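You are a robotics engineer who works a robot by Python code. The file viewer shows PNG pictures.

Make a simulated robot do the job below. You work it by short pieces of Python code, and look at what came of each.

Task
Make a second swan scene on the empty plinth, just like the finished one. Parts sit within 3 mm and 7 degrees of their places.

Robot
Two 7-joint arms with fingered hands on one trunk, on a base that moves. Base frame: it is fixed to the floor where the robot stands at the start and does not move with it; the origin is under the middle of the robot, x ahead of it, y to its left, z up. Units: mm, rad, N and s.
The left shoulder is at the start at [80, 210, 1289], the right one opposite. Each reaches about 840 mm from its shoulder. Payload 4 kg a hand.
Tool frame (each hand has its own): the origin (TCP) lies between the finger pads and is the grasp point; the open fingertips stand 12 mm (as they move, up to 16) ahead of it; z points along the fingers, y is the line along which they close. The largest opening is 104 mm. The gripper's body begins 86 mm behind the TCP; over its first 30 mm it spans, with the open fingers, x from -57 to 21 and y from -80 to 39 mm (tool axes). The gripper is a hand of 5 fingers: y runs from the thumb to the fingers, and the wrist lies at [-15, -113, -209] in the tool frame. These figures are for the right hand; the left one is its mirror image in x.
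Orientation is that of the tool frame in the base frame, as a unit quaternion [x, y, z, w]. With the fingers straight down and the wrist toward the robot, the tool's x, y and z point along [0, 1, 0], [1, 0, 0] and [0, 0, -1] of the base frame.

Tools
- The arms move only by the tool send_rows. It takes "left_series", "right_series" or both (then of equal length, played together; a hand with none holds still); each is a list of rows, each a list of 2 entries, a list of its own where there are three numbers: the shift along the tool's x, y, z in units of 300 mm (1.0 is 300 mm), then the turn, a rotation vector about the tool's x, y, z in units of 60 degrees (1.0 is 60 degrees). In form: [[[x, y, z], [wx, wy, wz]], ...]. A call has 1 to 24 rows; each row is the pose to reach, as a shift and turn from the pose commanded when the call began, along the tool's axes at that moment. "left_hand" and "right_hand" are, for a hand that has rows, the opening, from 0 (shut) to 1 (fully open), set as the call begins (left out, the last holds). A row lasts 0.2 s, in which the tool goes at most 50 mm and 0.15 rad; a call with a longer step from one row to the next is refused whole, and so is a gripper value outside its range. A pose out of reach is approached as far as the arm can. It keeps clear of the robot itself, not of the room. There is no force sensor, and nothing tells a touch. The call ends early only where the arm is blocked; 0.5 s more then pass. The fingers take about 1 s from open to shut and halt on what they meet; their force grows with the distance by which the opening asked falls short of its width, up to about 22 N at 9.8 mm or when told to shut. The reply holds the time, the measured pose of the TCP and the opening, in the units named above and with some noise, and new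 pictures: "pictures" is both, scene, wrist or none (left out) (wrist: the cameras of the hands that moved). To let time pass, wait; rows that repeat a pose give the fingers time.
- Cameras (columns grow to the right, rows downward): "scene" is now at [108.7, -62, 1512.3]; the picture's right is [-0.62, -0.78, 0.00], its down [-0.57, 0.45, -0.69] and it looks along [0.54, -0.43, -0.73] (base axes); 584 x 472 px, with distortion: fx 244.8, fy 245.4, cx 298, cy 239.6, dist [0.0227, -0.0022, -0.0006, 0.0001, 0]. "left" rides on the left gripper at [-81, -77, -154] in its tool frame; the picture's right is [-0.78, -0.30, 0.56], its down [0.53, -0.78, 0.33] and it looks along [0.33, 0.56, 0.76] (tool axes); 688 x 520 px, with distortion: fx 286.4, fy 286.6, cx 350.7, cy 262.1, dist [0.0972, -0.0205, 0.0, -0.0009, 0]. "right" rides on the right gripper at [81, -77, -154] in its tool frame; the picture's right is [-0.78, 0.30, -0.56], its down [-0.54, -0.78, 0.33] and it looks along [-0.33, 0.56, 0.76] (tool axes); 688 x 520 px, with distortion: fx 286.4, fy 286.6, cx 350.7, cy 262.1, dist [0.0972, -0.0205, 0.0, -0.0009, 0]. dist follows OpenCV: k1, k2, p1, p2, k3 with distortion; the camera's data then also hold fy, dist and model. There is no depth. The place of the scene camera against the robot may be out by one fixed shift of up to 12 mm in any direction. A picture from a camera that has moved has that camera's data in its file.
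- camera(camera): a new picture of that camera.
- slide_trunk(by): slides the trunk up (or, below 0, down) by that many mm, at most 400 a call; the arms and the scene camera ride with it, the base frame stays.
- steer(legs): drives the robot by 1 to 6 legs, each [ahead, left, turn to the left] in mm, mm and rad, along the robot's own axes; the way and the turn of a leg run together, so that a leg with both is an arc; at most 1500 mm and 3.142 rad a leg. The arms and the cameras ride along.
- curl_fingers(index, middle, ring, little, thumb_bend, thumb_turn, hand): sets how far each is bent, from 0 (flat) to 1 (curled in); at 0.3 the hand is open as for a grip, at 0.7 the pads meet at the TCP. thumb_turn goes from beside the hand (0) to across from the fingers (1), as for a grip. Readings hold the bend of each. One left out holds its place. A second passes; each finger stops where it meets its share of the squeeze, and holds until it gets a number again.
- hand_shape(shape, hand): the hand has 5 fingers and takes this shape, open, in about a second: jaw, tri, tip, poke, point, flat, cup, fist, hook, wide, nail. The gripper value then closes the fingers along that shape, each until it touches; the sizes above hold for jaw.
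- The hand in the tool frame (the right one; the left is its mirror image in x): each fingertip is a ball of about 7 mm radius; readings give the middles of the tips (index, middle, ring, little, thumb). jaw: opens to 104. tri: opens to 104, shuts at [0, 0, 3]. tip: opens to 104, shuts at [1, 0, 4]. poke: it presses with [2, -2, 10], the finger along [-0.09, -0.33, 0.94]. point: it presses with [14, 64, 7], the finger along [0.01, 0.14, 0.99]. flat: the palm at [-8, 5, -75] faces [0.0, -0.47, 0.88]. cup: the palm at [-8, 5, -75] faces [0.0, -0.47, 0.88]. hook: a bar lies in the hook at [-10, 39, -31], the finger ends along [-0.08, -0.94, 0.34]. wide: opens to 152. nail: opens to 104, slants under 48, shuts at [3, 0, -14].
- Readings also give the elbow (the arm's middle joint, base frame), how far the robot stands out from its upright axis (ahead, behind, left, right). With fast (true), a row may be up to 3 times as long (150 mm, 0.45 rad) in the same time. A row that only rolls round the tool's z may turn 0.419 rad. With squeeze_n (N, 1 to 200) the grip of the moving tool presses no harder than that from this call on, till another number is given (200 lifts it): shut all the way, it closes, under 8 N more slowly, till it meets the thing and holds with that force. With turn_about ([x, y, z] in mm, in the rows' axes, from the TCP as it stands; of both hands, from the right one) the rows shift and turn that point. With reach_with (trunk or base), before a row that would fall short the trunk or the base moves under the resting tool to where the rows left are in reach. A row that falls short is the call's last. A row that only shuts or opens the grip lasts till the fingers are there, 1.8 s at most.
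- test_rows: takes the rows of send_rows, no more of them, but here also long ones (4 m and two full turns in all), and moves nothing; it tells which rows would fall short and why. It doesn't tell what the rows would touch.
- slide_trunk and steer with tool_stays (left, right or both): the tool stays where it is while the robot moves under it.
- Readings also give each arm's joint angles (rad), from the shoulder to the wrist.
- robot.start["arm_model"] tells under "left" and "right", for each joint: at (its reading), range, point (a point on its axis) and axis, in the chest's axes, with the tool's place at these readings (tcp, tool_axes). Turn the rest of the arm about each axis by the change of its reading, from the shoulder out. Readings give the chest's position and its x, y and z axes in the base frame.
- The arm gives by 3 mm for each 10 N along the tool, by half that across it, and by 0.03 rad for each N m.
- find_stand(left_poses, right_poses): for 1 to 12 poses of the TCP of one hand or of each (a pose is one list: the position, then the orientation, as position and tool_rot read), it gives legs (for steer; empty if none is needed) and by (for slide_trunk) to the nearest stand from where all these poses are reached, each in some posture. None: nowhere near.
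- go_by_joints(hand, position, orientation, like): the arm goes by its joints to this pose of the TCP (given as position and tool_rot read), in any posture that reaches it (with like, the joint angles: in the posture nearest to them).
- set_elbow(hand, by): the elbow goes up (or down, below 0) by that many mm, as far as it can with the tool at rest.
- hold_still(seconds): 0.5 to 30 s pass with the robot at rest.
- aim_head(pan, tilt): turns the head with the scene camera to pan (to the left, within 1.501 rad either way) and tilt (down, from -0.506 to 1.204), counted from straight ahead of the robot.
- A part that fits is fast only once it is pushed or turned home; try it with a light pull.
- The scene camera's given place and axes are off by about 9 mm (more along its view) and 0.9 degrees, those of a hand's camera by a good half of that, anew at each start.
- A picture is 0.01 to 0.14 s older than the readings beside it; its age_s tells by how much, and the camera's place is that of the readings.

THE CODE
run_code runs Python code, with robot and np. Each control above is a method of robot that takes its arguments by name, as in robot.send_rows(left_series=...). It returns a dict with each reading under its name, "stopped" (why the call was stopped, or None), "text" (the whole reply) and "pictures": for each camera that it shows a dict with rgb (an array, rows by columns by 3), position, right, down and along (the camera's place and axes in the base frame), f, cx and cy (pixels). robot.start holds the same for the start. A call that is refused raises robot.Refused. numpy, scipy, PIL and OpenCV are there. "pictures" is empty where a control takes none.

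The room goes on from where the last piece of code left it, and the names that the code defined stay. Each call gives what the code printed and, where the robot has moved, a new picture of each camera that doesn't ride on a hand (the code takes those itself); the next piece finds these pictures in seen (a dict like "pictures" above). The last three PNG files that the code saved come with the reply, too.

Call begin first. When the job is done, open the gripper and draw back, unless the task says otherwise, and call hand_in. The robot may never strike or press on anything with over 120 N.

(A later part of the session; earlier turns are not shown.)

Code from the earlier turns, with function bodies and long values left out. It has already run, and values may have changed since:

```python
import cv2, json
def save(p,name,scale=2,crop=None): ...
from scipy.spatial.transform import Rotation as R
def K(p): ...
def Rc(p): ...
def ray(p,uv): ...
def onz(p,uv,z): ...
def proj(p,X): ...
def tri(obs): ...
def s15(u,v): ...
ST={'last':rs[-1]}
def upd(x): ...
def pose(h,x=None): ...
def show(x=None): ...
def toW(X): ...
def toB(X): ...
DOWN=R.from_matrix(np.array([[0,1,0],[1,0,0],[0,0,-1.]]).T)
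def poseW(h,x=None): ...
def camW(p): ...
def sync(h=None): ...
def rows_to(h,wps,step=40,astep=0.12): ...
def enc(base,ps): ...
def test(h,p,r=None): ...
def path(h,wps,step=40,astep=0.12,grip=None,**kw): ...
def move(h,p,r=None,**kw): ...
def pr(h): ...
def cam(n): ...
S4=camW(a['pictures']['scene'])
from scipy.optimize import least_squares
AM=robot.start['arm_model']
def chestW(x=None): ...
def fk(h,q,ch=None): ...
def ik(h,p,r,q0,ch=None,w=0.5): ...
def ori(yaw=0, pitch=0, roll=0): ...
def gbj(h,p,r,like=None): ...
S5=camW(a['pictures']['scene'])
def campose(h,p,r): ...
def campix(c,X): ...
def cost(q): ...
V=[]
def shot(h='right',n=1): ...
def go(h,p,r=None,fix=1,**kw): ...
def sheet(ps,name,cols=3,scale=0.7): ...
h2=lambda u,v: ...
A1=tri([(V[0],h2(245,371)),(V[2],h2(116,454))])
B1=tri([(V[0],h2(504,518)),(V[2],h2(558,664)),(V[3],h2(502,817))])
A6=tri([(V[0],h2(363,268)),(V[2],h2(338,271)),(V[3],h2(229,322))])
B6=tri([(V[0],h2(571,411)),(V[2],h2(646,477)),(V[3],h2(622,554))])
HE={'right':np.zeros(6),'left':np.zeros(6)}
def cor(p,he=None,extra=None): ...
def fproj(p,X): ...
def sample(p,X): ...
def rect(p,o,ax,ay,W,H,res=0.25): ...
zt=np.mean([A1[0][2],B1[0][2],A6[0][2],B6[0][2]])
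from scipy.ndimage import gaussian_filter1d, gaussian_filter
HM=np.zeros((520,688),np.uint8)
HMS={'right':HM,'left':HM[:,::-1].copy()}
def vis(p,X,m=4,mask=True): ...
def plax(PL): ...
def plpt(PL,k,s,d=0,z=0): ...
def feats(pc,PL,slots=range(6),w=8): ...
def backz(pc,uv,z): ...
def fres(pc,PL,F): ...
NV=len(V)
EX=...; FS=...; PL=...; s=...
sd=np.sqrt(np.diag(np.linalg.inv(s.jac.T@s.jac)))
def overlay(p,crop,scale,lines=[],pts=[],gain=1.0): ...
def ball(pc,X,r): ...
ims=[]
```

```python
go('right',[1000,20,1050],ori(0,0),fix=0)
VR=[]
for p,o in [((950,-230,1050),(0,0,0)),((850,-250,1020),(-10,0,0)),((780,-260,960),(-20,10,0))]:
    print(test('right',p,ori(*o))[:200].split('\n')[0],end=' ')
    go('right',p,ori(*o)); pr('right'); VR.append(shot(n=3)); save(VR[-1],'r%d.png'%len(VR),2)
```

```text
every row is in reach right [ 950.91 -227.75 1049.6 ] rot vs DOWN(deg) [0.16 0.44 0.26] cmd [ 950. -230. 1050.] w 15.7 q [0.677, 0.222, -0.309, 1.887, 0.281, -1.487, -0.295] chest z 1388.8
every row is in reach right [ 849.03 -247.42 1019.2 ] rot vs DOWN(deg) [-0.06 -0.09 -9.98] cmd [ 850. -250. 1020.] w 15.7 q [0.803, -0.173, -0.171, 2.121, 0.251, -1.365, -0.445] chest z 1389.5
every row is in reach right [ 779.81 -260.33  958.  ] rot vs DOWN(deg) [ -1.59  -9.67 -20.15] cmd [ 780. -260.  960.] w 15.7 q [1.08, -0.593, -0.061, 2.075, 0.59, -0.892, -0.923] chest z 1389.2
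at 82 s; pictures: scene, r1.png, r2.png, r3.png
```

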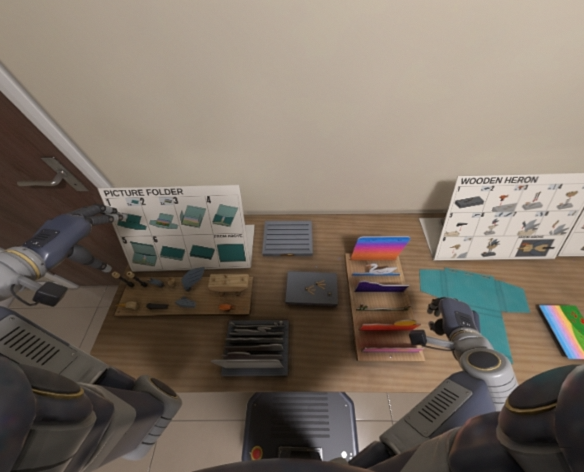

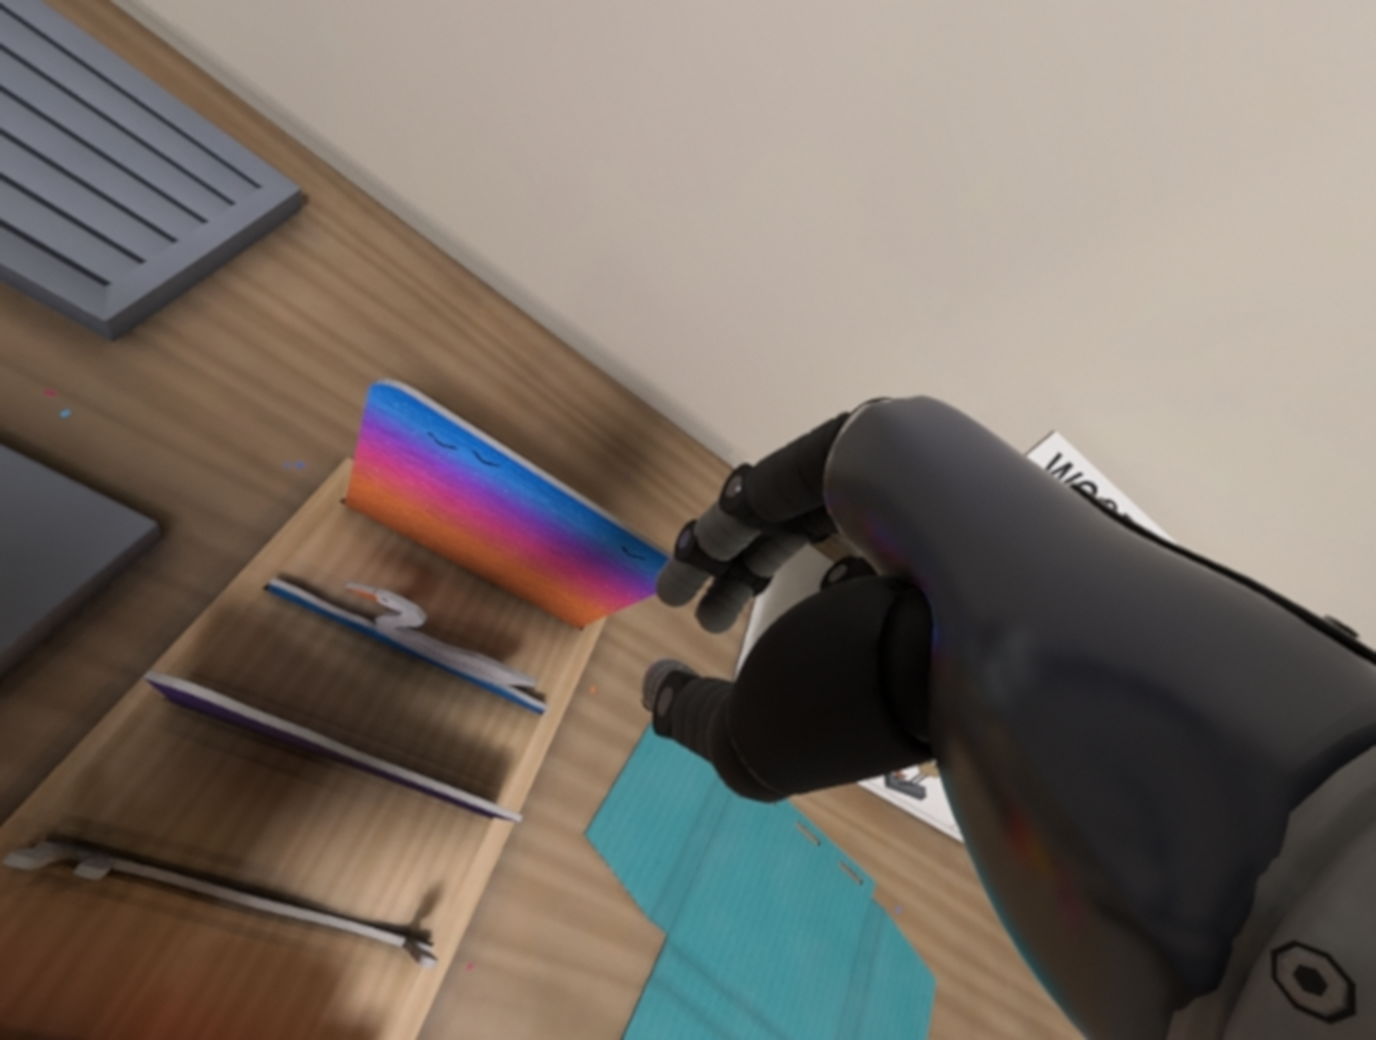

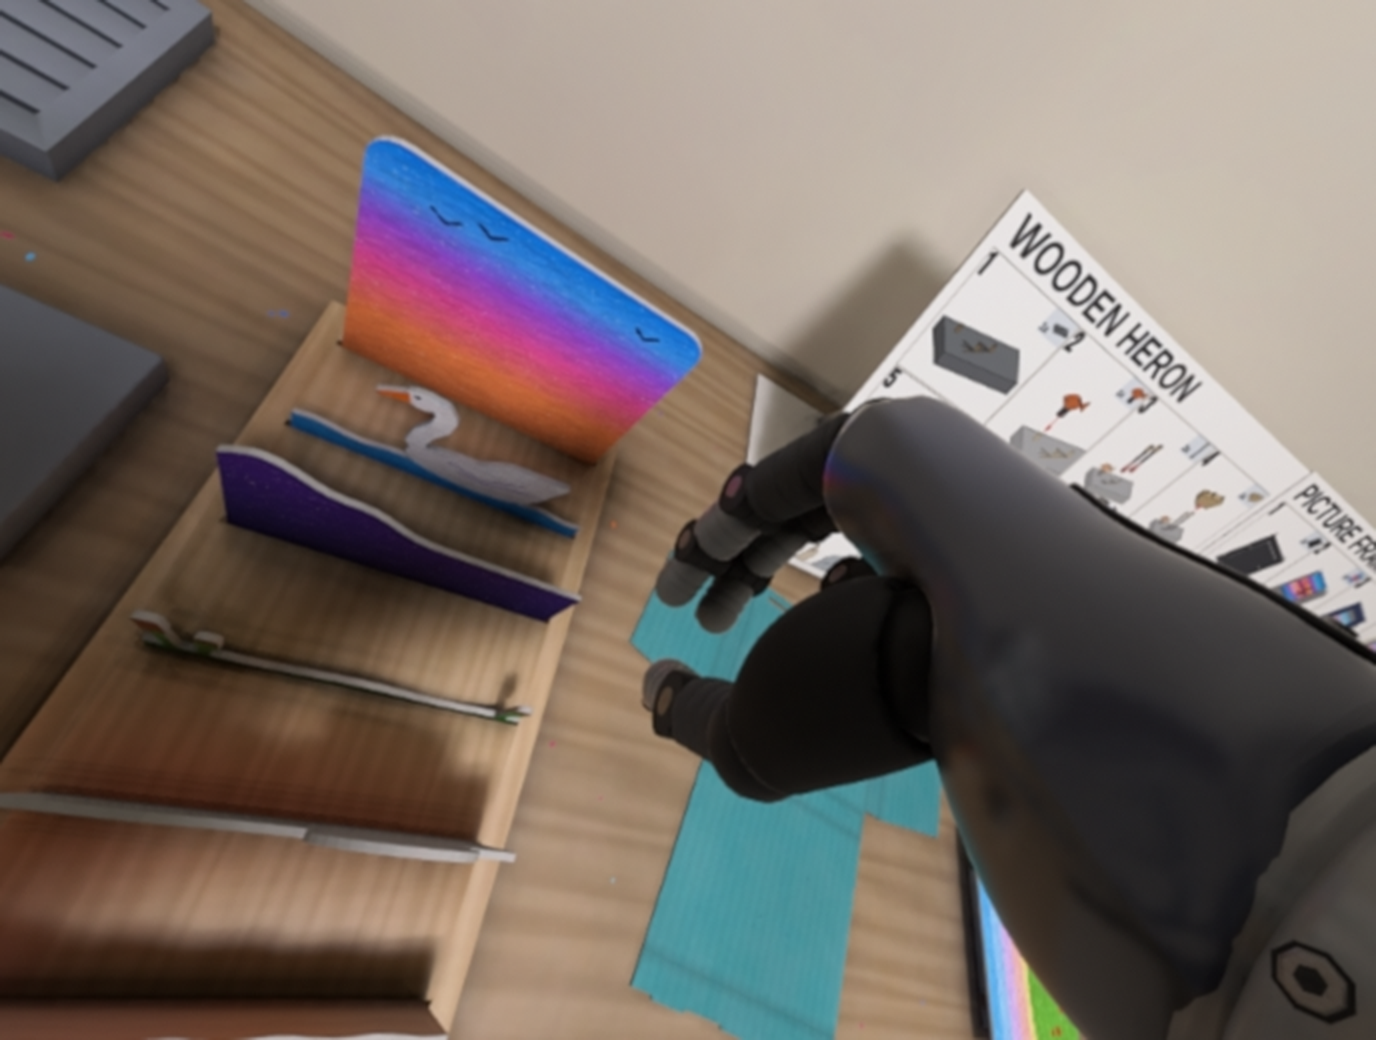

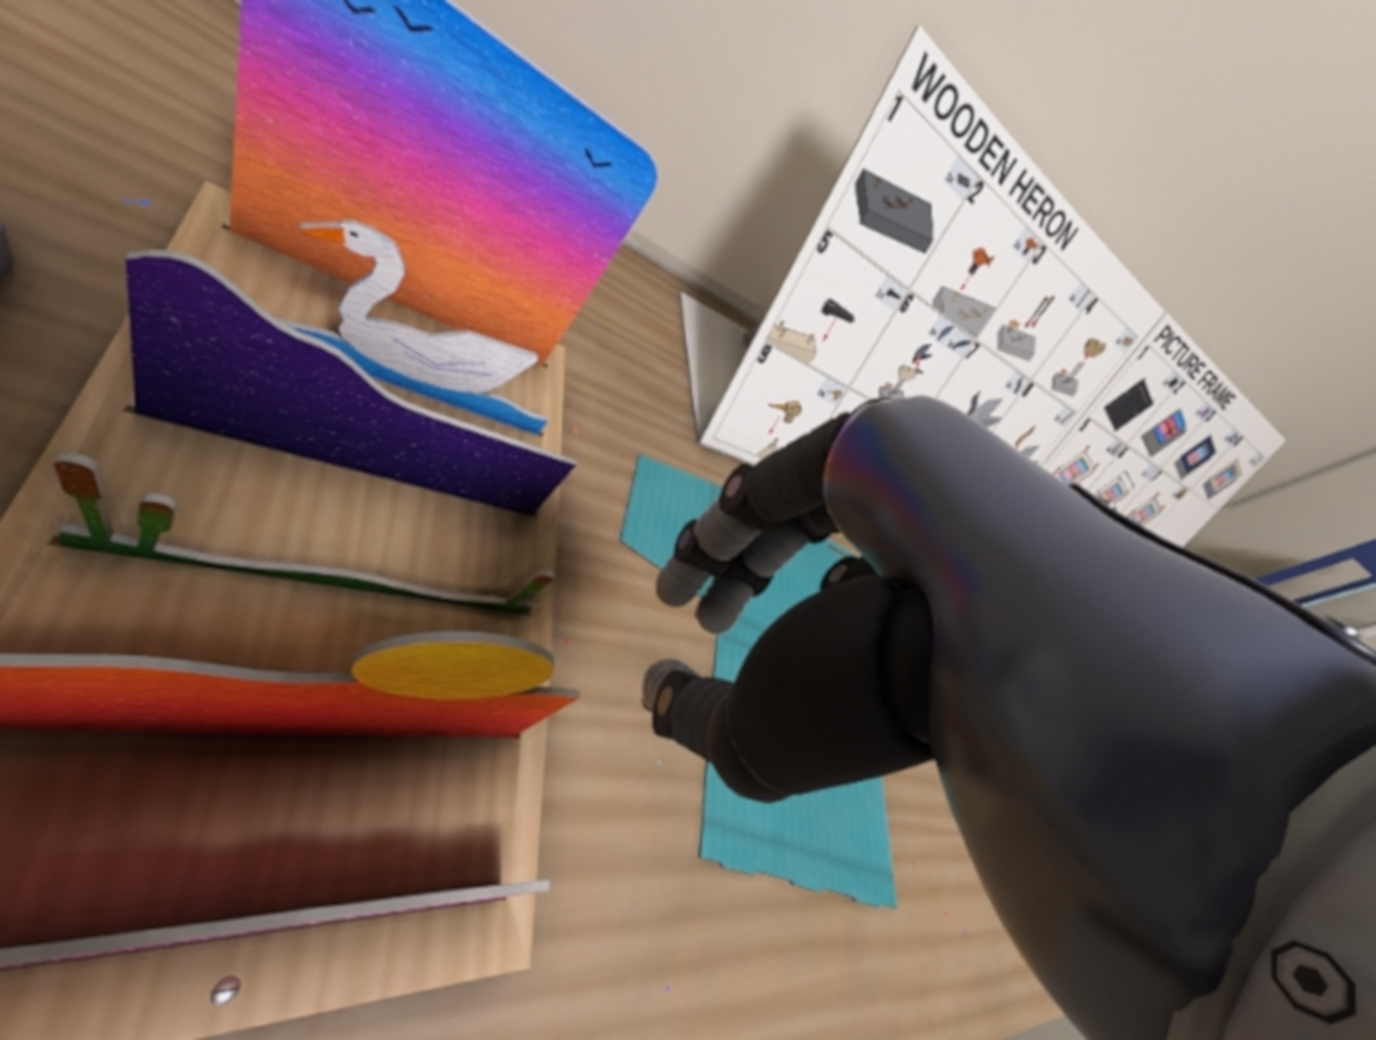

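```python
C=[cor(p) for p in VR]
print('skyL',tri([(C[0],h2(343,501)),(C[1],h2(340,343)),(C[2],h2(225,226))]))
print('skyR',tri([(C[0],h2(582,629)),(C[1],h2(595,463)),(C[2],h2(545,364))]))
print('swanL',tri([(C[0],h2(267,588)),(C[1],h2(287,422))]))
print('purL',tri([(C[1],h2(222,519)),(C[2],h2(128,408))]))
print('purR',tri([(C[1],h2(548,620)),(C[2],h2(536,513))]))
print('purTopR',tri([(C[0],h2(521,818)),(C[1],h2(579,599)),(C[2],h2(575,463))]))
print('orTopR',tri([(C[1],h2(514,857)),(C[2],h2(578,692))]))
print('rackBL',tri([(C[0],h2(349,458)),(C[1],h2(334,302)),(C[2],h2(207,182))]))
print('beak',tri([(C[0],h2(347,586)),(C[1],h2(377,388)),(C[2],h2(301,226))]))
print('pink speck',tri([(C[0],h2(469,967)),(C[1],h2(552,744)),(C[2],h2(565,641))]))
print('orange speck',tri([(C[0],h2(593,690)),(C[1],h2(614,524)),(C[2],h2(576,430))]))
p,o=(720,-230,960),(-20,25,0)
print(test('right',p,ori(*o))[:200].split('\n')[0],toW(ST['last']['right_elbow']))
```

```text
skyL (array([1018.47,  -99.42,  822.56]), [0.4, 1.0, 0.6])
skyR (array([1018.36, -261.34,  824.27]), [1.0, 1.5, 0.9])
swanL (array([ 956.72, -100.59,  828.81]), [0.1, 0.1])
purL (array([900.71, -98.64, 819.44]), [0.2, 0.2])
purR (array([ 901.95, -263.04,  819.92]), [0.0, 0.0])
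purTopR (array([ 900.24, -260.48,  876.06]), [0.6, 0.5, 0.3])
orTopR (array([ 781.44, -261.38,  884.74]), [0.1, 0.1])
rackBL (array([1043.84,  -86.71,  821.56]), [0.2, 0.6, 0.5])
beak (array([ 958.51, -133.58,  892.95]), [0.4, 0.7, 0.4])
pink speck (array([ 835.34, -292.75,  802.34]), [0.7, 1.1, 0.7])
orange speck (array([ 991.02, -294.16,  803.14]), [0.6, 1.0, 0.6])
every row is in reach [ 481.18   33.68 1150.5 ]
at 82 s; pictures: scene
```

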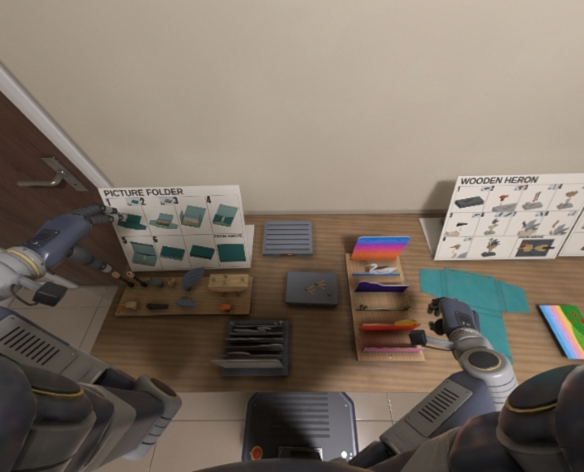

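```python
go('right',(730,-250,950),ori(-20,30,0)); pr('right'); VR.append(shot(n=3)); print(toW(ST['last']['right_elbow']))
C=[cor(p) for p in VR]
RU=dict(pink=724,sun=783,reeds=842,purple=901,swan=960,sky=1019)
def gridimg(a,x0,y0,res,sx=1,sy=1,step=20):
    a=a.astype(np.uint8).copy();H,W=a.shape[:2]
    for xv in np.arange(-2000,2000,step):
        c=int(round((xv-x0)*sx/res))
        if 0<=c<W: cv2.line(a,(c,0),(c,8),(255,255,255),1);cv2.putText(a,str(xv),(c+2,18),0,0.35,(255,255,255),1); a[::8,c]=255
    for yv in np.arange(-2000,2000,step):
        c=int(round((yv-y0)*sy/res))
        if 0<=c<H: cv2.putText(a,str(yv),(2,c-2),0,0.35,(255,255,255),1); a[c,::8]=255
    return a
ims=[]
for n,i in [('pink',3),('sun',3),('reeds',2),('purple',2),('swan',2),('sky',1)]:
    ims.append(gridimg(rect(C[i],(RU[n]-1.5,-85,985),(0,-1,0),(0,0,-1),195,175,0.36),-85,985,0.36,-1,-1))
sheet(ims,'s.png',3,1); save(VR[-1],'r.png',2)
```

```text
right [ 729.83 -250.11  950.1 ] rot vs DOWN(deg) [ -5.18 -29.62 -19.56] cmd [ 730. -250.  950.] w 15.7 q [1.178, -0.775, 0.218, 1.871, 1.552, -0.955, -1.859] chest z 1390.0
[ 486.98   80.12 1187.8 ]
at 85 s; pictures: scene, s.png, r.png
```

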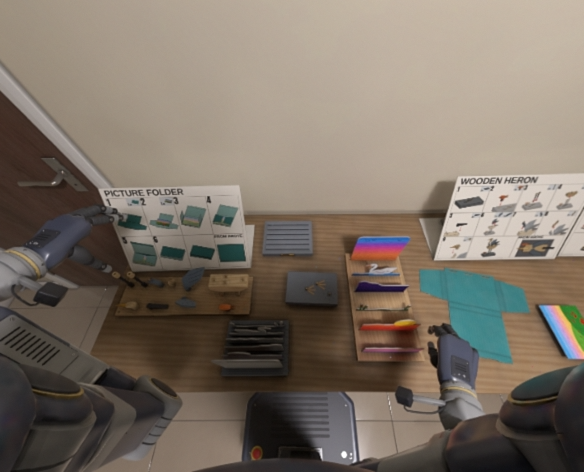

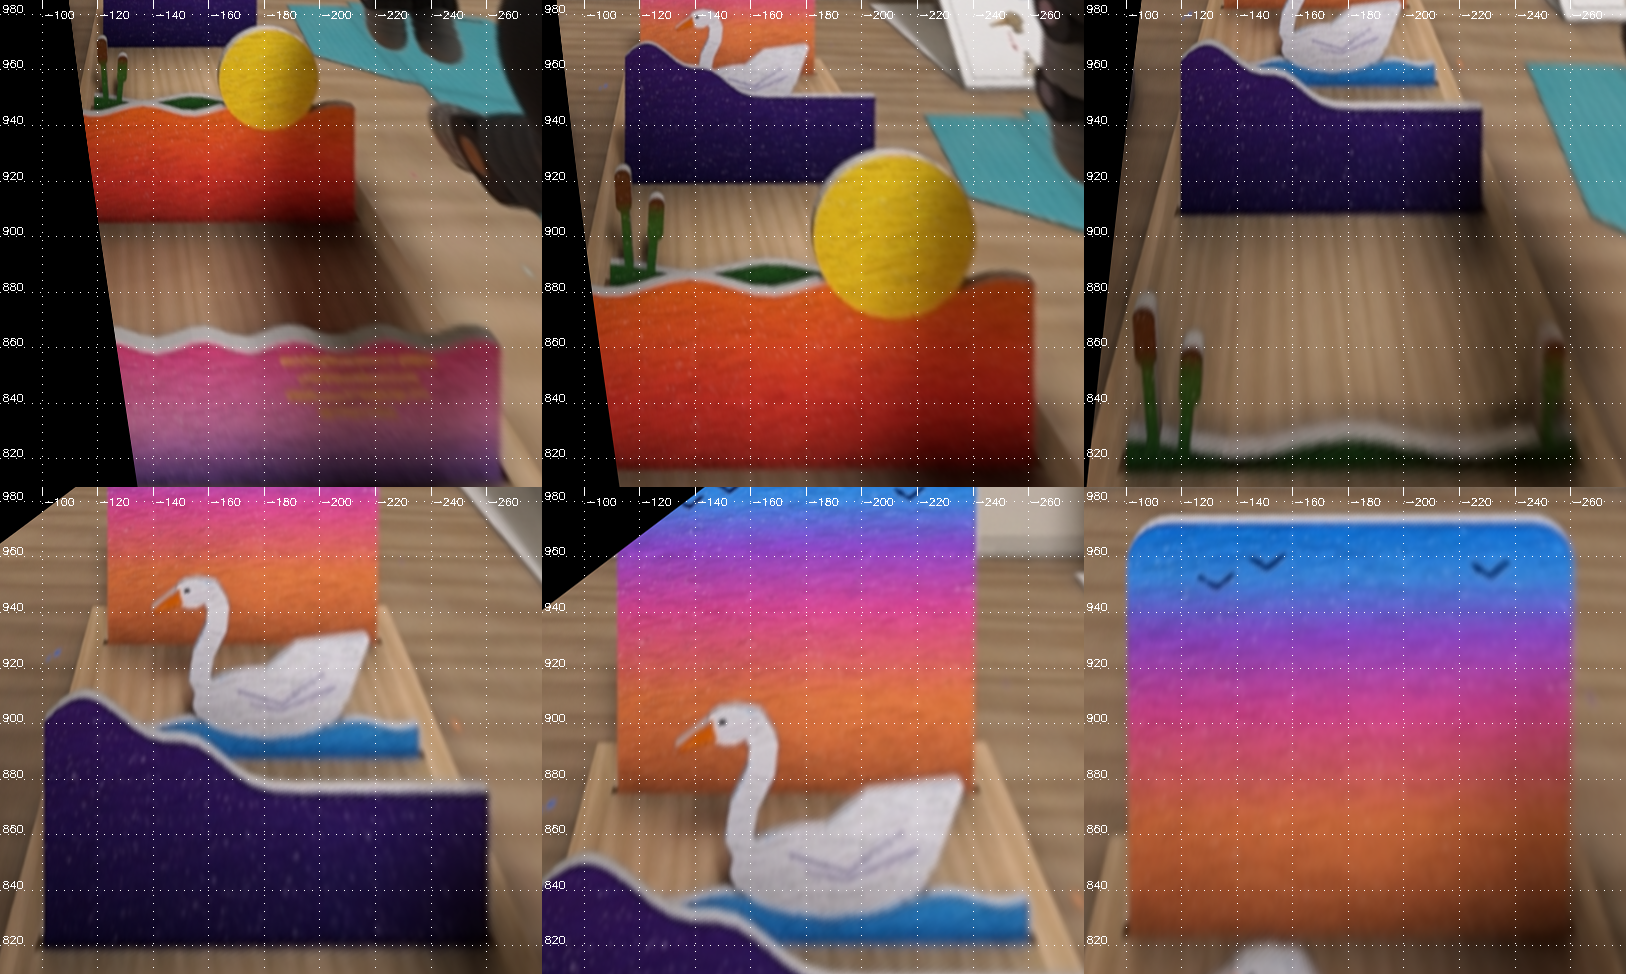

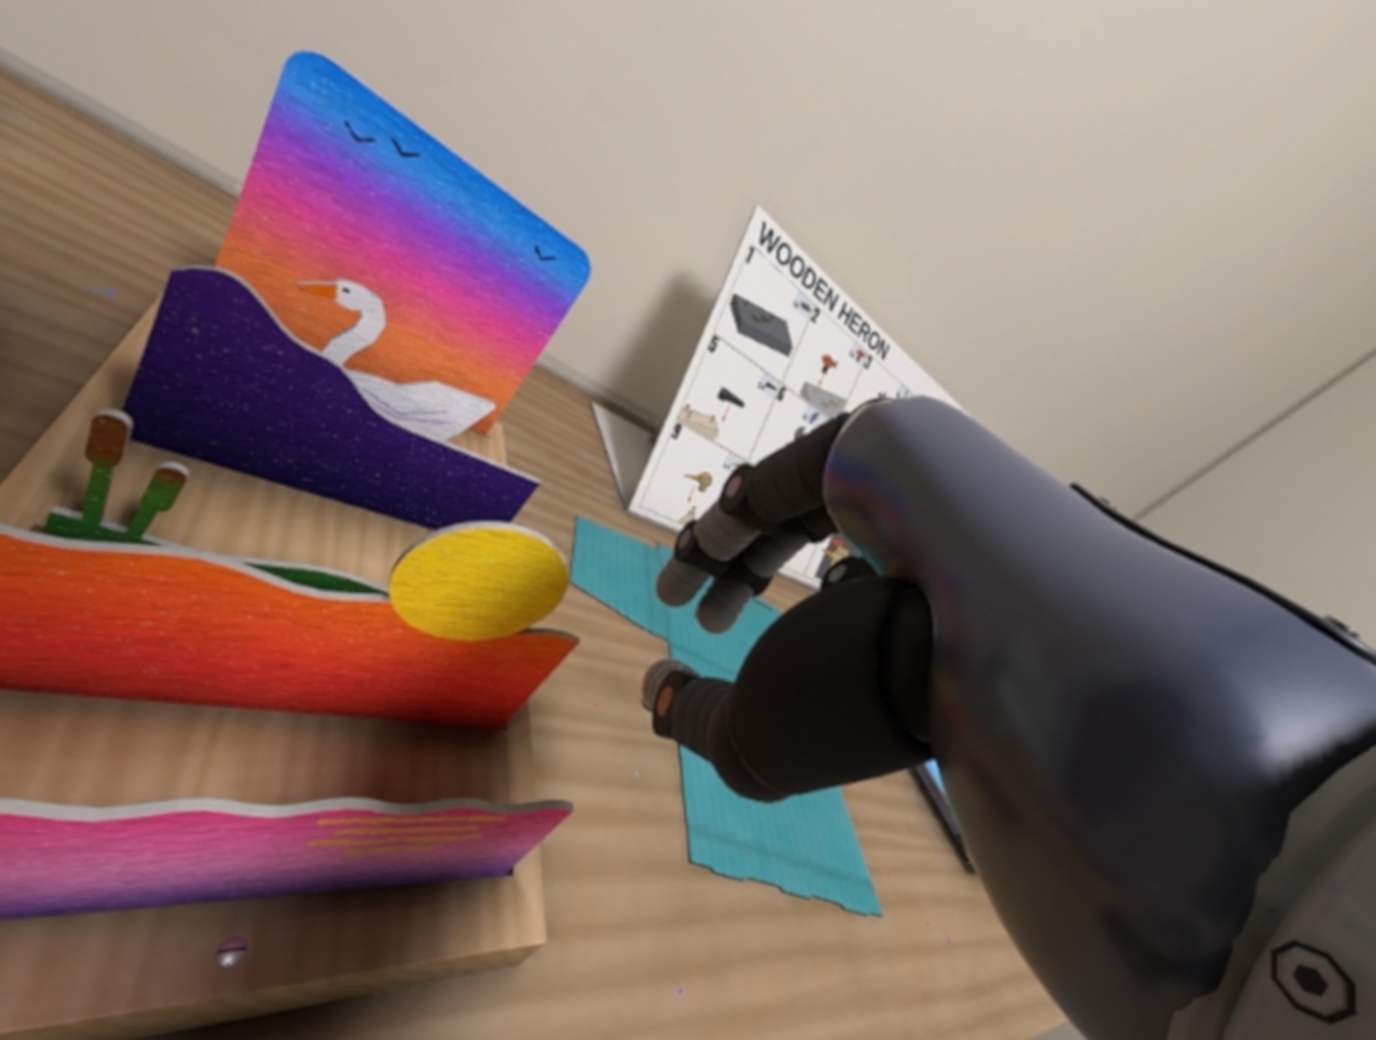

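```python
go('right',(800,-220,1040),ori(0,0,0),fix=0); go('right',(900,-10,1000),ori(0,0,0)); pr('right'); print(toW(ST['last']['right_elbow']))
def plan_view(h,campos,T,box,q0=None,zmin=950,wc=(0.3,0.3,0.3),extra=None):
    ch=chestW(); q0=np.array(ST['last'][h+'_joint angles'] if q0 is None else q0); rg=np.array(AM[h]['range']); T=np.array(T,float)
    def cost(q):
        p,r,pts=fk(h,q,ch); c=campose(h,p,r); uv,d=campix(c,T)
        res=[(c['position']-campos)*wc, np.maximum(0,box[0]-uv[:,0]),np.maximum(0,uv[:,0]-box[2]),np.maximum(0,box[1]-uv[:,1]),np.maximum(0,uv[:,1]-box[3]),np.maximum(0,100-d)*3,
             [max(0,zmin-p[2])*2,max(0,1060-pts[3][2])*2,max(0,1060-pts[5][2])*2],(q-q0)*4]
        if extra: res.append(extra(p,r,pts))
        return np.concatenate(res)
    s=least_squares(cost,np.clip(q0,rg[:,0]+0.11,rg[:,1]-0.11),bounds=(rg[:,0]+0.1,rg[:,1]-0.1))
    p,r,pts=fk(h,s.x); c=campose(h,p,r); print('q',s.x,'tcp',p,'ypr',(r*DOWN.inv()).as_euler('ZYX',degrees=True)*[1,-1,1],'cam',c['position'],'px',proj(c,T).round().tolist(),'elbow,wrist',pts[3],pts[5])
    return p,r,s.x
pl,rl,ql=plan_view('left',[900,330,1090],[(900,-10,980),(840,-10,1130),(960,-10,1100)],(400,60,640,460),zmin=1030)
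print(test('left',pl,rl))
```

```text
right [ 899.17  -10.02 1000.2 ] rot vs DOWN(deg) [ 0.57  0.02 -0.15] cmd [ 900.  -10. 1000.] w 15.7 q [0.887, -0.18, -1.196, 1.963, -0.325, -1.264, 0.253] chest z 1390.0
[ 513.77  -92.36 1095.6 ]
q [ 0.44  0.48 -0.22  0.89  1.64 -1.47 -1.47] tcp [1019.87  197.86 1029.98] ypr [-48.78  46.95 -26.22] cam [ 898.    329.98 1092.44] px [[591.0, 257.0], [668.0, 40.0], [488.0, 156.0]] elbow,wrist [ 674.02  348.41 1114.73] [ 961.28  425.38 1070.68]
every row is in reach
left fingertips at the last pose, as now bent (base frame): [[1029.0, -224.0, 1074.0], [1045.0, -225.0, 1069.0], [1062.0, -223.0, 1067.0], [1080.0, -206.0, 1072.0], [1007.0, -148.0, 987.0]]
at 89 s; pictures: scene
```

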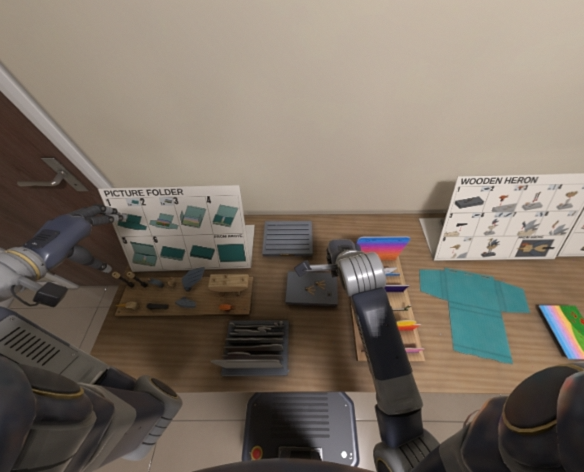

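```python
print('poster top right',tri([(S5,(598/2.5,463/2.5)),(cor(V[6]),((666-413)/0.6,(327-312)/0.6)),(S4,(555/2.5,354/2.5))]))
print('poster bottom right',tri([(S5,(615/2.5,668/2.5)),(cor(V[6]),((472-413)/0.6,(465-312)/0.6)),(cor(V[0]),h2(28,405))]))
print('wall foot',[onz(cor(V[3]),h2(*uv),802.5) for uv in [(200,165),(400,305),(620,460)]])
upd(robot.hand_shape(shape='fist',hand='left'))
go('right',(800,-40,1080),ori(0,0,0)); pr('right')
pl,rl,ql=plan_view('left',[800,300,1170],[(800,-40,1060),(740,-40,1200),(860,-40,1180)],(400,60,640,460),zmin=1100)
print(test('left',pl,rl))
```

```text
poster top right (array([1133.55,  256.26, 1066.09]), [0.8, 2.7, 2.7])
poster bottom right (array([999.92, 270.19, 786.49]), [1.6, 1.2, 1.5])
wall foot [array([1235.37,  260.46,  802.5 ]), array([1234.07,  182.16,  802.5 ]), array([1231.55,   62.59,  802.5 ])]
right [ 798.31  -40.89 1078.8 ] rot vs DOWN(deg) [ 0.13  0.19 -0.15] cmd [ 800.  -40. 1080.] w 15.7 q [0.632, -0.548, -0.916, 2.431, -0.466, -1.381, -0.012] chest z 1390.1
q [ 0.71 -0.4  -0.17  1.92  1.2  -1.91  0.71] tcp [ 748.73  131.62 1099.85] ypr [ -27.99  -48.02 -110.04] cam [ 799.48  299.91 1172.69] px [[400.0, 249.0], [509.0, 347.0], [531.0, 227.0]] elbow,wrist [ 460.44  206.63 1121.78] [ 715.21  366.14 1126.84]
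left hand would fall short: row 1 (row 1: joint 1, 6 at its end (1 is at the shoulder); short by 153.0 mm and 0.838 rad; another posture of the arm reaches the last pose; with reach_with the robot looks for a place from which the rows are in reach)
left fingertips at the last pose, as now bent (base frame): [[779.0, -100.0, 1095.0], [766.0, -95.0, 1087.0], [756.0, -85.0, 1079.0], [751.0, -78.0, 1070.0], [778.0, -147.0, 1096.0]]
at 92 s; pictures: scene
```

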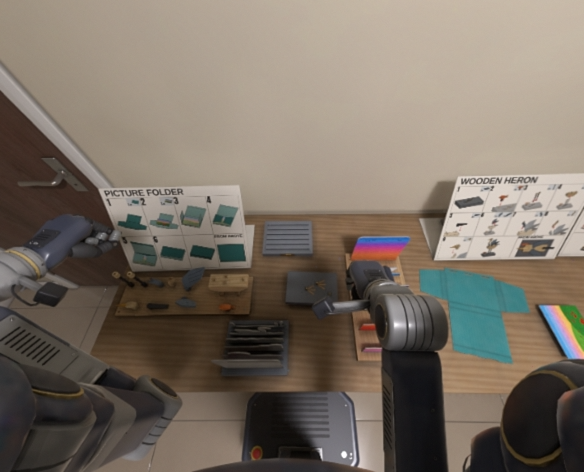

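```python
pl,rl,ql=plan_view('left',[800,300,1170],[(800,-40,1060),(740,-40,1200),(860,-40,1180)],(400,60,640,460),zmin=1100,q0=[0.6,0.3,-0.22,1.4,1.64,-1.47,-1.47])
print(test('left',pl,rl))
```

```text
q [ 0.54  0.18 -0.28  1.6   1.69 -1.53 -1.41] tcp [ 927.22  159.09 1155.69] ypr [-77.11  57.52   4.33] cam [ 800.19  300.05 1169.9 ] px [[622.0, 251.0], [599.0, 65.0], [473.0, 190.0]] elbow,wrist [ 593.58  316.27 1091.46] [ 873.31  390.74 1172.6 ]
every row is in reach
left fingertips at the last pose, as now bent (base frame): [[918.0, -135.0, 1183.0], [935.0, -136.0, 1182.0], [950.0, -131.0, 1183.0], [962.0, -128.0, 1186.0], [901.0, -178.0, 1182.0]]
at 92 s; pictures: scene
```

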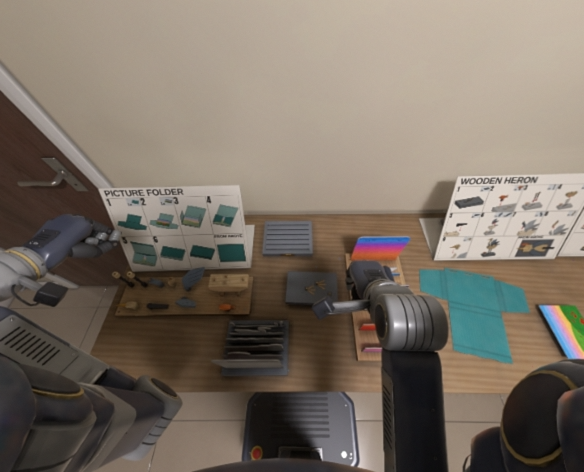

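```python
go('left',pl,rl); pr('left')
pL=shot('left',3); tp,tr=poseW('right')
a=rect(cor(pL),tp+[-110,5,190],(1,0,0),(0,0,-1),220,220,0.25)
save(gridimg((255*(a/255)**0.7),-110,190,0.25,1,-1,10),'s.png',1.2); save(pL,'l.png',1.5); print(ST['last']['right_fingertips'])
```

```text
left [ 927.36  159.55 1154.2 ] rot vs DOWN(deg) [-35.24 -50.56 -68.16] cmd [ 927.22  159.09 1155.69] w 95.9 q [0.721, 0.192, -0.473, 1.6, 1.731, -1.515, -1.414] chest z 1390.1
[[8.5, 14.6, 4.0], [-9.5, 14.2, 3.7], [-25.6, -7.4, -54.8], [-35.7, -7.7, -62.0], [-0.6, -14.9, 3.2]]
at 97 s; pictures: scene, s.png, l.png
```

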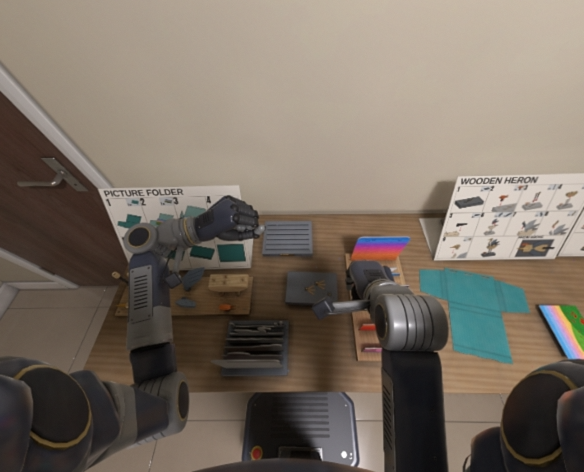

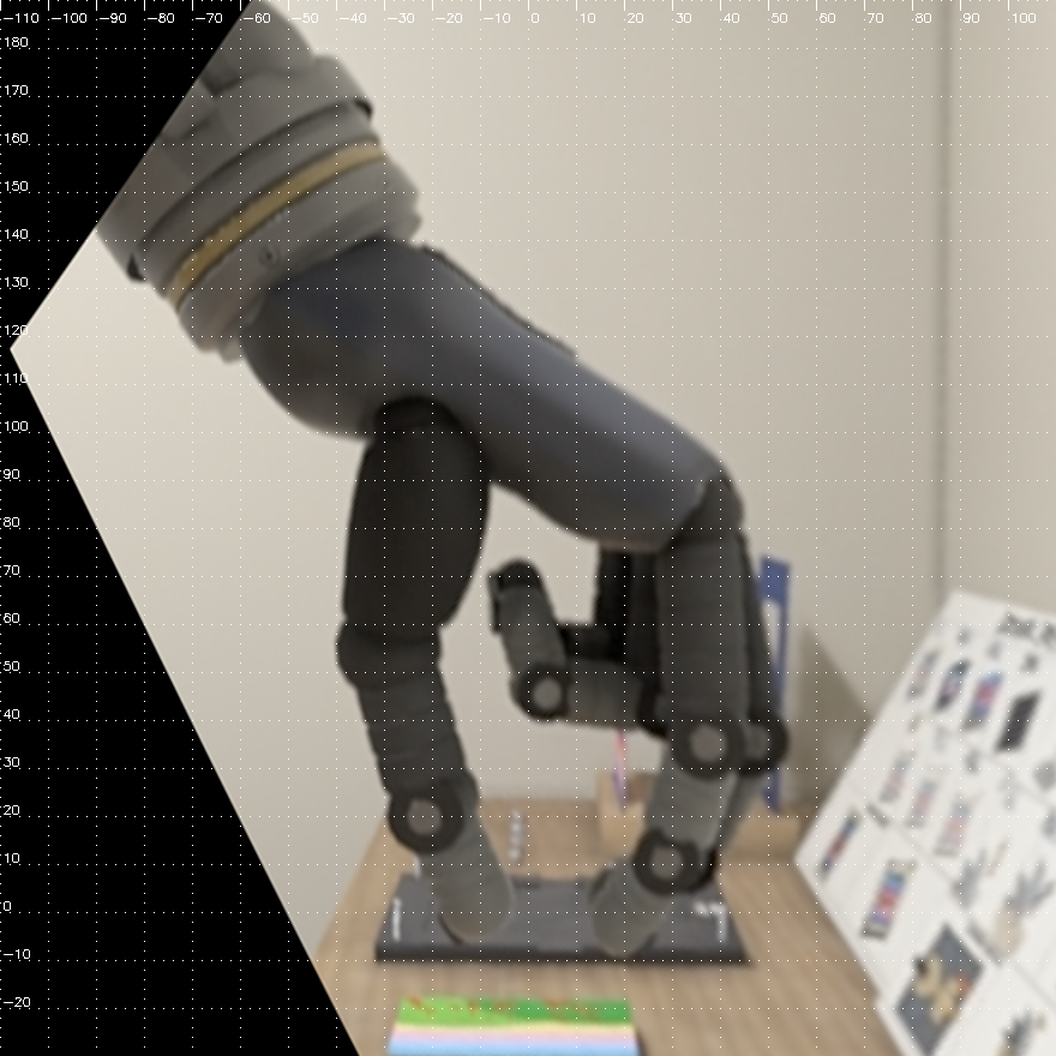

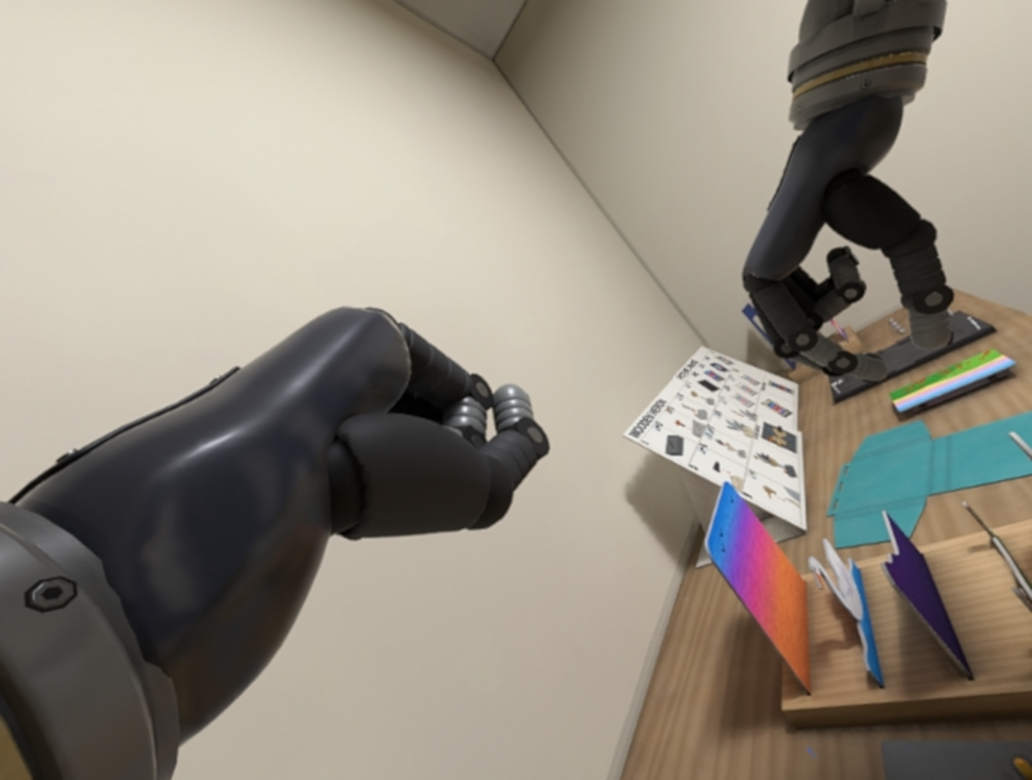

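```python
go('right',(850,-220,1060),ori(0,0,0),fix=0)
VL=[]
for p,o in [((1000,190,1130),(-40,25,0)),((1030,180,1040),(-10,5,0)),((1060,170,980),(0,0,0)),((1070,160,980),(-30,0,0)),((1060,160,990),(15,-10,10)),((1050,160,990),(-10,20,-15)),((1060,150,1000),(-55,15,0))]:
    t=test('left',p,ori(*o)).split('\n')[0]; print(t[:150],end=' ')
    if not t.startswith('every'): print(); continue
    go('left',p,ori(*o)); pr('left'); VL.append(shot('left',3))
sheet(VL,'s.png',4,0.6)
```

```text
every row is in reach left [1002.93  188.43 1127.7 ] rot vs DOWN(deg) [ -8.88 -23.6  -39.13] cmd [1000.  190. 1130.] w 95.9 q [0.642, 0.298, -0.623, 1.883, 0.796, -1.201, -0.569] chest z 1390.1
every row is in reach left [1029.27  179.98 1038.  ] rot vs DOWN(deg) [ -0.67  -5.24 -10.07] cmd [1030.  180. 1040.] w 95.9 q [0.321, 0.379, -0.681, 1.669, 0.084, -1.236, 0.239] chest z 1390.1
every row is in reach left [1060.35  170.91  979.8 ] rot vs DOWN(deg) [ 0.06  0.09 -0.24] cmd [1060.  170.  980.] w 95.9 q [0.197, 0.489, -0.693, 1.368, -0.002, -1.178, 0.52] chest z 1390.7
every row is in reach left [1068.37  161.04  979.1 ] rot vs DOWN(deg) [ -0.03   0.16 -30.26] cmd [1070.  160.  980.] w 95.9 q [0.298, 0.578, -0.719, 1.264, 0.468, -1.07, -0.159] chest z 1390.7
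every row is in reach left [1060.35  157.93  990.3 ] rot vs DOWN(deg) [ 8.98 10.46 13.86] cmd [1060.  160.  990.] w 95.9 q [-0.023, 0.733, -0.689, 1.115, -0.024, -1.506, 0.803] chest z 1388.9
every row is in reach left [1049.05  161.05  990.8 ] rot vs DOWN(deg) [-16.83 -18.64 -12.37] cmd [1050.  160.  990.] w 95.9 q [0.527, 0.194, -0.735, 1.513, 0.428, -0.66, -0.056] chest z 1389.6
every row is in reach left [1060.9   149.88  998.5 ] rot vs DOWN(deg) [ -6.96 -13.33 -54.37] cmd [1060.  150. 1000.] w 95.9 q [0.534, 0.585, -0.873, 1.251, 1.072, -0.97, -0.853] chest z 1389.7
at 118 s; pictures: scene, s.png
```

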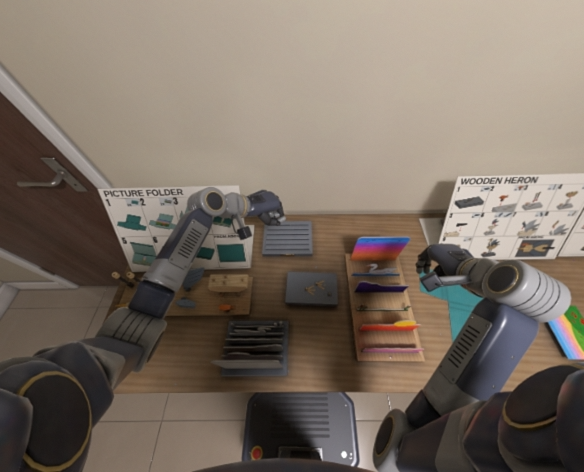

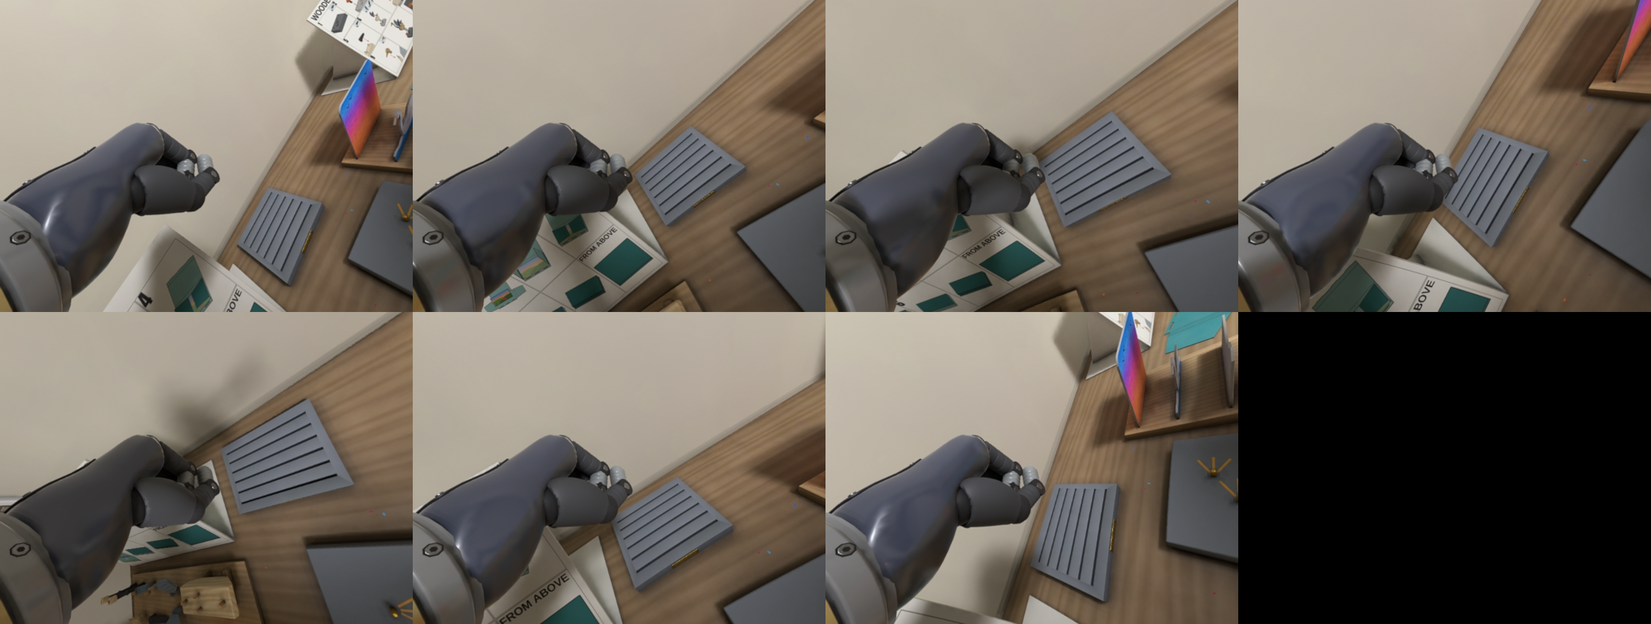

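```python
HL=np.zeros((520,688),np.uint8)
cv2.fillPoly(HL,[(np.array([(0,490),(330,298),(390,300),(530,375),(560,440),(505,535),(340,548),(190,780),(0,780)])/1.5).astype(np.int32)],1); HMS['left']=HL
MOUNT={}
for h in ['left','right']:
    ps=[p for p in V if p['hand']==h]
    MOUNT[h]=(np.mean([p['tool'][1].inv().apply(p['position']-p['tool'][0]) for p in ps],0),R.concatenate([p['tool'][1].inv()*R.from_matrix(Rc(p)) for p in ps]).mean())
print(MOUNT['left'][0],MOUNT['right'][0])
def fused(p,w):
    tp,tr=p['tool'];mp,mr=MOUNT[p['hand']];q=dict(p)
    q['position']=(1-w)*p['position']+w*(tp+tr.apply(mp))
    r0=R.from_matrix(Rc(p)); r=r0*R.from_rotvec(w*(r0.inv()*tr*mr).as_rotvec())
    q['right'],q['down'],q['along']=r.as_matrix().T; return q
VC=V[:11]+VL
def ba(VC,PL,HE0,FS=None,w=0.5,its=1):
    PP=[fused(p,w) for p in VC]; EX=np.zeros((len(VC),6)); HE0=dict(HE0)
    for it in range(its):
        F=FS or [feats(cor(p,HE0[p['hand']],EX[i]),PL,w=10) for i,p in enumerate(PP)]
        def f(x):
            he={'right':x[:6],'left':x[6:12]};pl=x[12:18];ex=x[18:].reshape(-1,6)
            return np.concatenate([fres(cor(p,he[p['hand']],ex[i]),pl,F[i][0])/0.15 for i,p in enumerate(PP)]+[x[:3]/6,x[3:6]/0.008,x[6:9]/6,x[9:12]/0.008,(ex[:,:3]/0.4).ravel(),(ex[:,3:]/0.0012).ravel()])
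        s=least_squares(f,np.r_[HE0['right'],HE0['left'],PL,EX.ravel()],loss='soft_l1',x_scale='jac',max_nfev=25)
        HE0={'right':s.x[:6],'left':s.x[6:12]};PL=s.x[12:18];EX=s.x[18:].reshape(-1,6)
    print(w,round(s.cost,1),'R',HE0['right'][:3],np.degrees(HE0['right'][3:]),'L',HE0['left'][:3],np.degrees(HE0['left'][3:]),PL,np.degrees(PL[3]).round(2),EX[:,:3].std().round(2),np.degrees(EX[:,3:].std()).round(3))
    return HE0,PL,F,EX
HE1,PL1,FS,EX=ba(VC,PL,HE,its=3); print([len(f[0]) for f in FS])
for w in (0,1): ba(VC,PL1,HE1,FS,w)
```

```text
[ -80.84  -77.06 -153.72] [  80.95  -77.29 -153.89]
0.5 120.8 R [ 5.42 -1.21 10.09] [-0.36 -0.3   0.28] L [ 5.24  0.98 -2.85] [ 0.34 -0.03  0.65] [1062.45  127.71  822.36    0.01   21.98  161.38] 0.29 0.27 0.047
[90, 90, 90, 83, 87, 78, 68, 81, 85, 87, 74, 90, 90, 88, 83, 90, 88, 90]
0 134.2 R [ 4.88 -0.5  10.74] [-0.36 -0.32  0.26] L [ 6.23  1.75 -2.64] [ 0.36 -0.02  0.63] [1062.04  127.6   820.99    0.01   22.    161.51] 0.3 0.4 0.059
1 131.9 R [ 6.23 -1.84  9.29] [-0.37 -0.28  0.29] L [ 4.44  0.06 -3.37] [ 0.32 -0.03  0.67] [1062.76  127.57  823.94    0.     21.96  161.23] 0.28 0.36 0.057
at 118 s; pictures: none, as the robot has not moved
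```

```python
HE.update(HE1); PL=PL1
def cc(p): return cor(fused(p,0.5))
go('left',(1000,170,1080),ori(-55,15,0),fix=0)
pl,rl,ql=plan_view('left',[842,110,1060],[(842,-100,820),(842,-260,820),(724,-100,820),(1019,-100,820),(842,-180,900)],(380,60,660,490),zmin=1000,q0=[0.5,0.4,-0.6,1.3,1.3,-1.2,-1.0])
print(test('left',pl,rl))
```

```text
q [ 0.19  0.42 -0.85  1.34  1.21 -0.97 -1.73] tcp [944.08 -37.79 999.98] ypr [-112.5    15.93   32.67] cam [ 841.62  110.31 1061.44] px [[573.0, 209.0], [470.0, 175.0], [691.0, 39.0], [472.0, 361.0], [448.0, 168.0]] elbow,wrist [ 674.   327.7 1110.3] [ 912.43  148.09 1145.93]
every row is in reach
left fingertips at the last pose, as now bent (base frame): [[851.0, -337.0, 1043.0], [864.0, -343.0, 1050.0], [875.0, -346.0, 1061.0], [882.0, -349.0, 1072.0], [835.0, -367.0, 1012.0]]
at 120 s; pictures: scene
```

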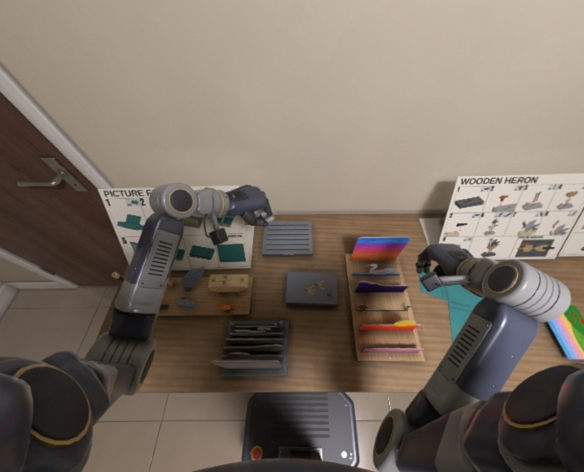

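```python
go('left',pl+[0,10,10],rl); pr('left'); LR1=shot('left',3); save(LR1,'l.png',2)
OBS_R=(pl+[-10,90,10],rl)
go('left',*OBS_R); pr('left'); LR2=shot('left',3)
go('right',(842,-181,980),ori(0,0,0)); pr('right'); RR1=shot('right',3); save(RR1,'r.png',2); print(toW(ST['last']['right_elbow']))
```

```text
left [ 942.91  -27.38 1008.8 ] rot vs DOWN(deg) [   6.08  -41.33 -103.83] cmd [ 944.08  -27.79 1009.98] w 95.9 q [0.361, 0.489, -1.082, 1.386, 1.29, -0.916, -1.682] chest z 1389.4
left [ 934.83   51.54 1009.7 ] rot vs DOWN(deg) [   6.39  -40.87 -103.87] cmd [ 934.08   52.21 1009.98] w 95.9 q [0.675, 0.379, -1.112, 1.506, 1.285, -1.143, -1.813] chest z 1389.5
right [ 840.42 -180.72  980.2 ] rot vs DOWN(deg) [-0.32 -0.06  0.01] cmd [ 842. -181.  980.] w 15.7 q [0.911, -0.377, -0.374, 2.101, 0.225, -1.203, -0.621] chest z 1389.1
[ 484.22  -33.89 1116.  ]
at 128 s; pictures: scene, l.png, r.png
```

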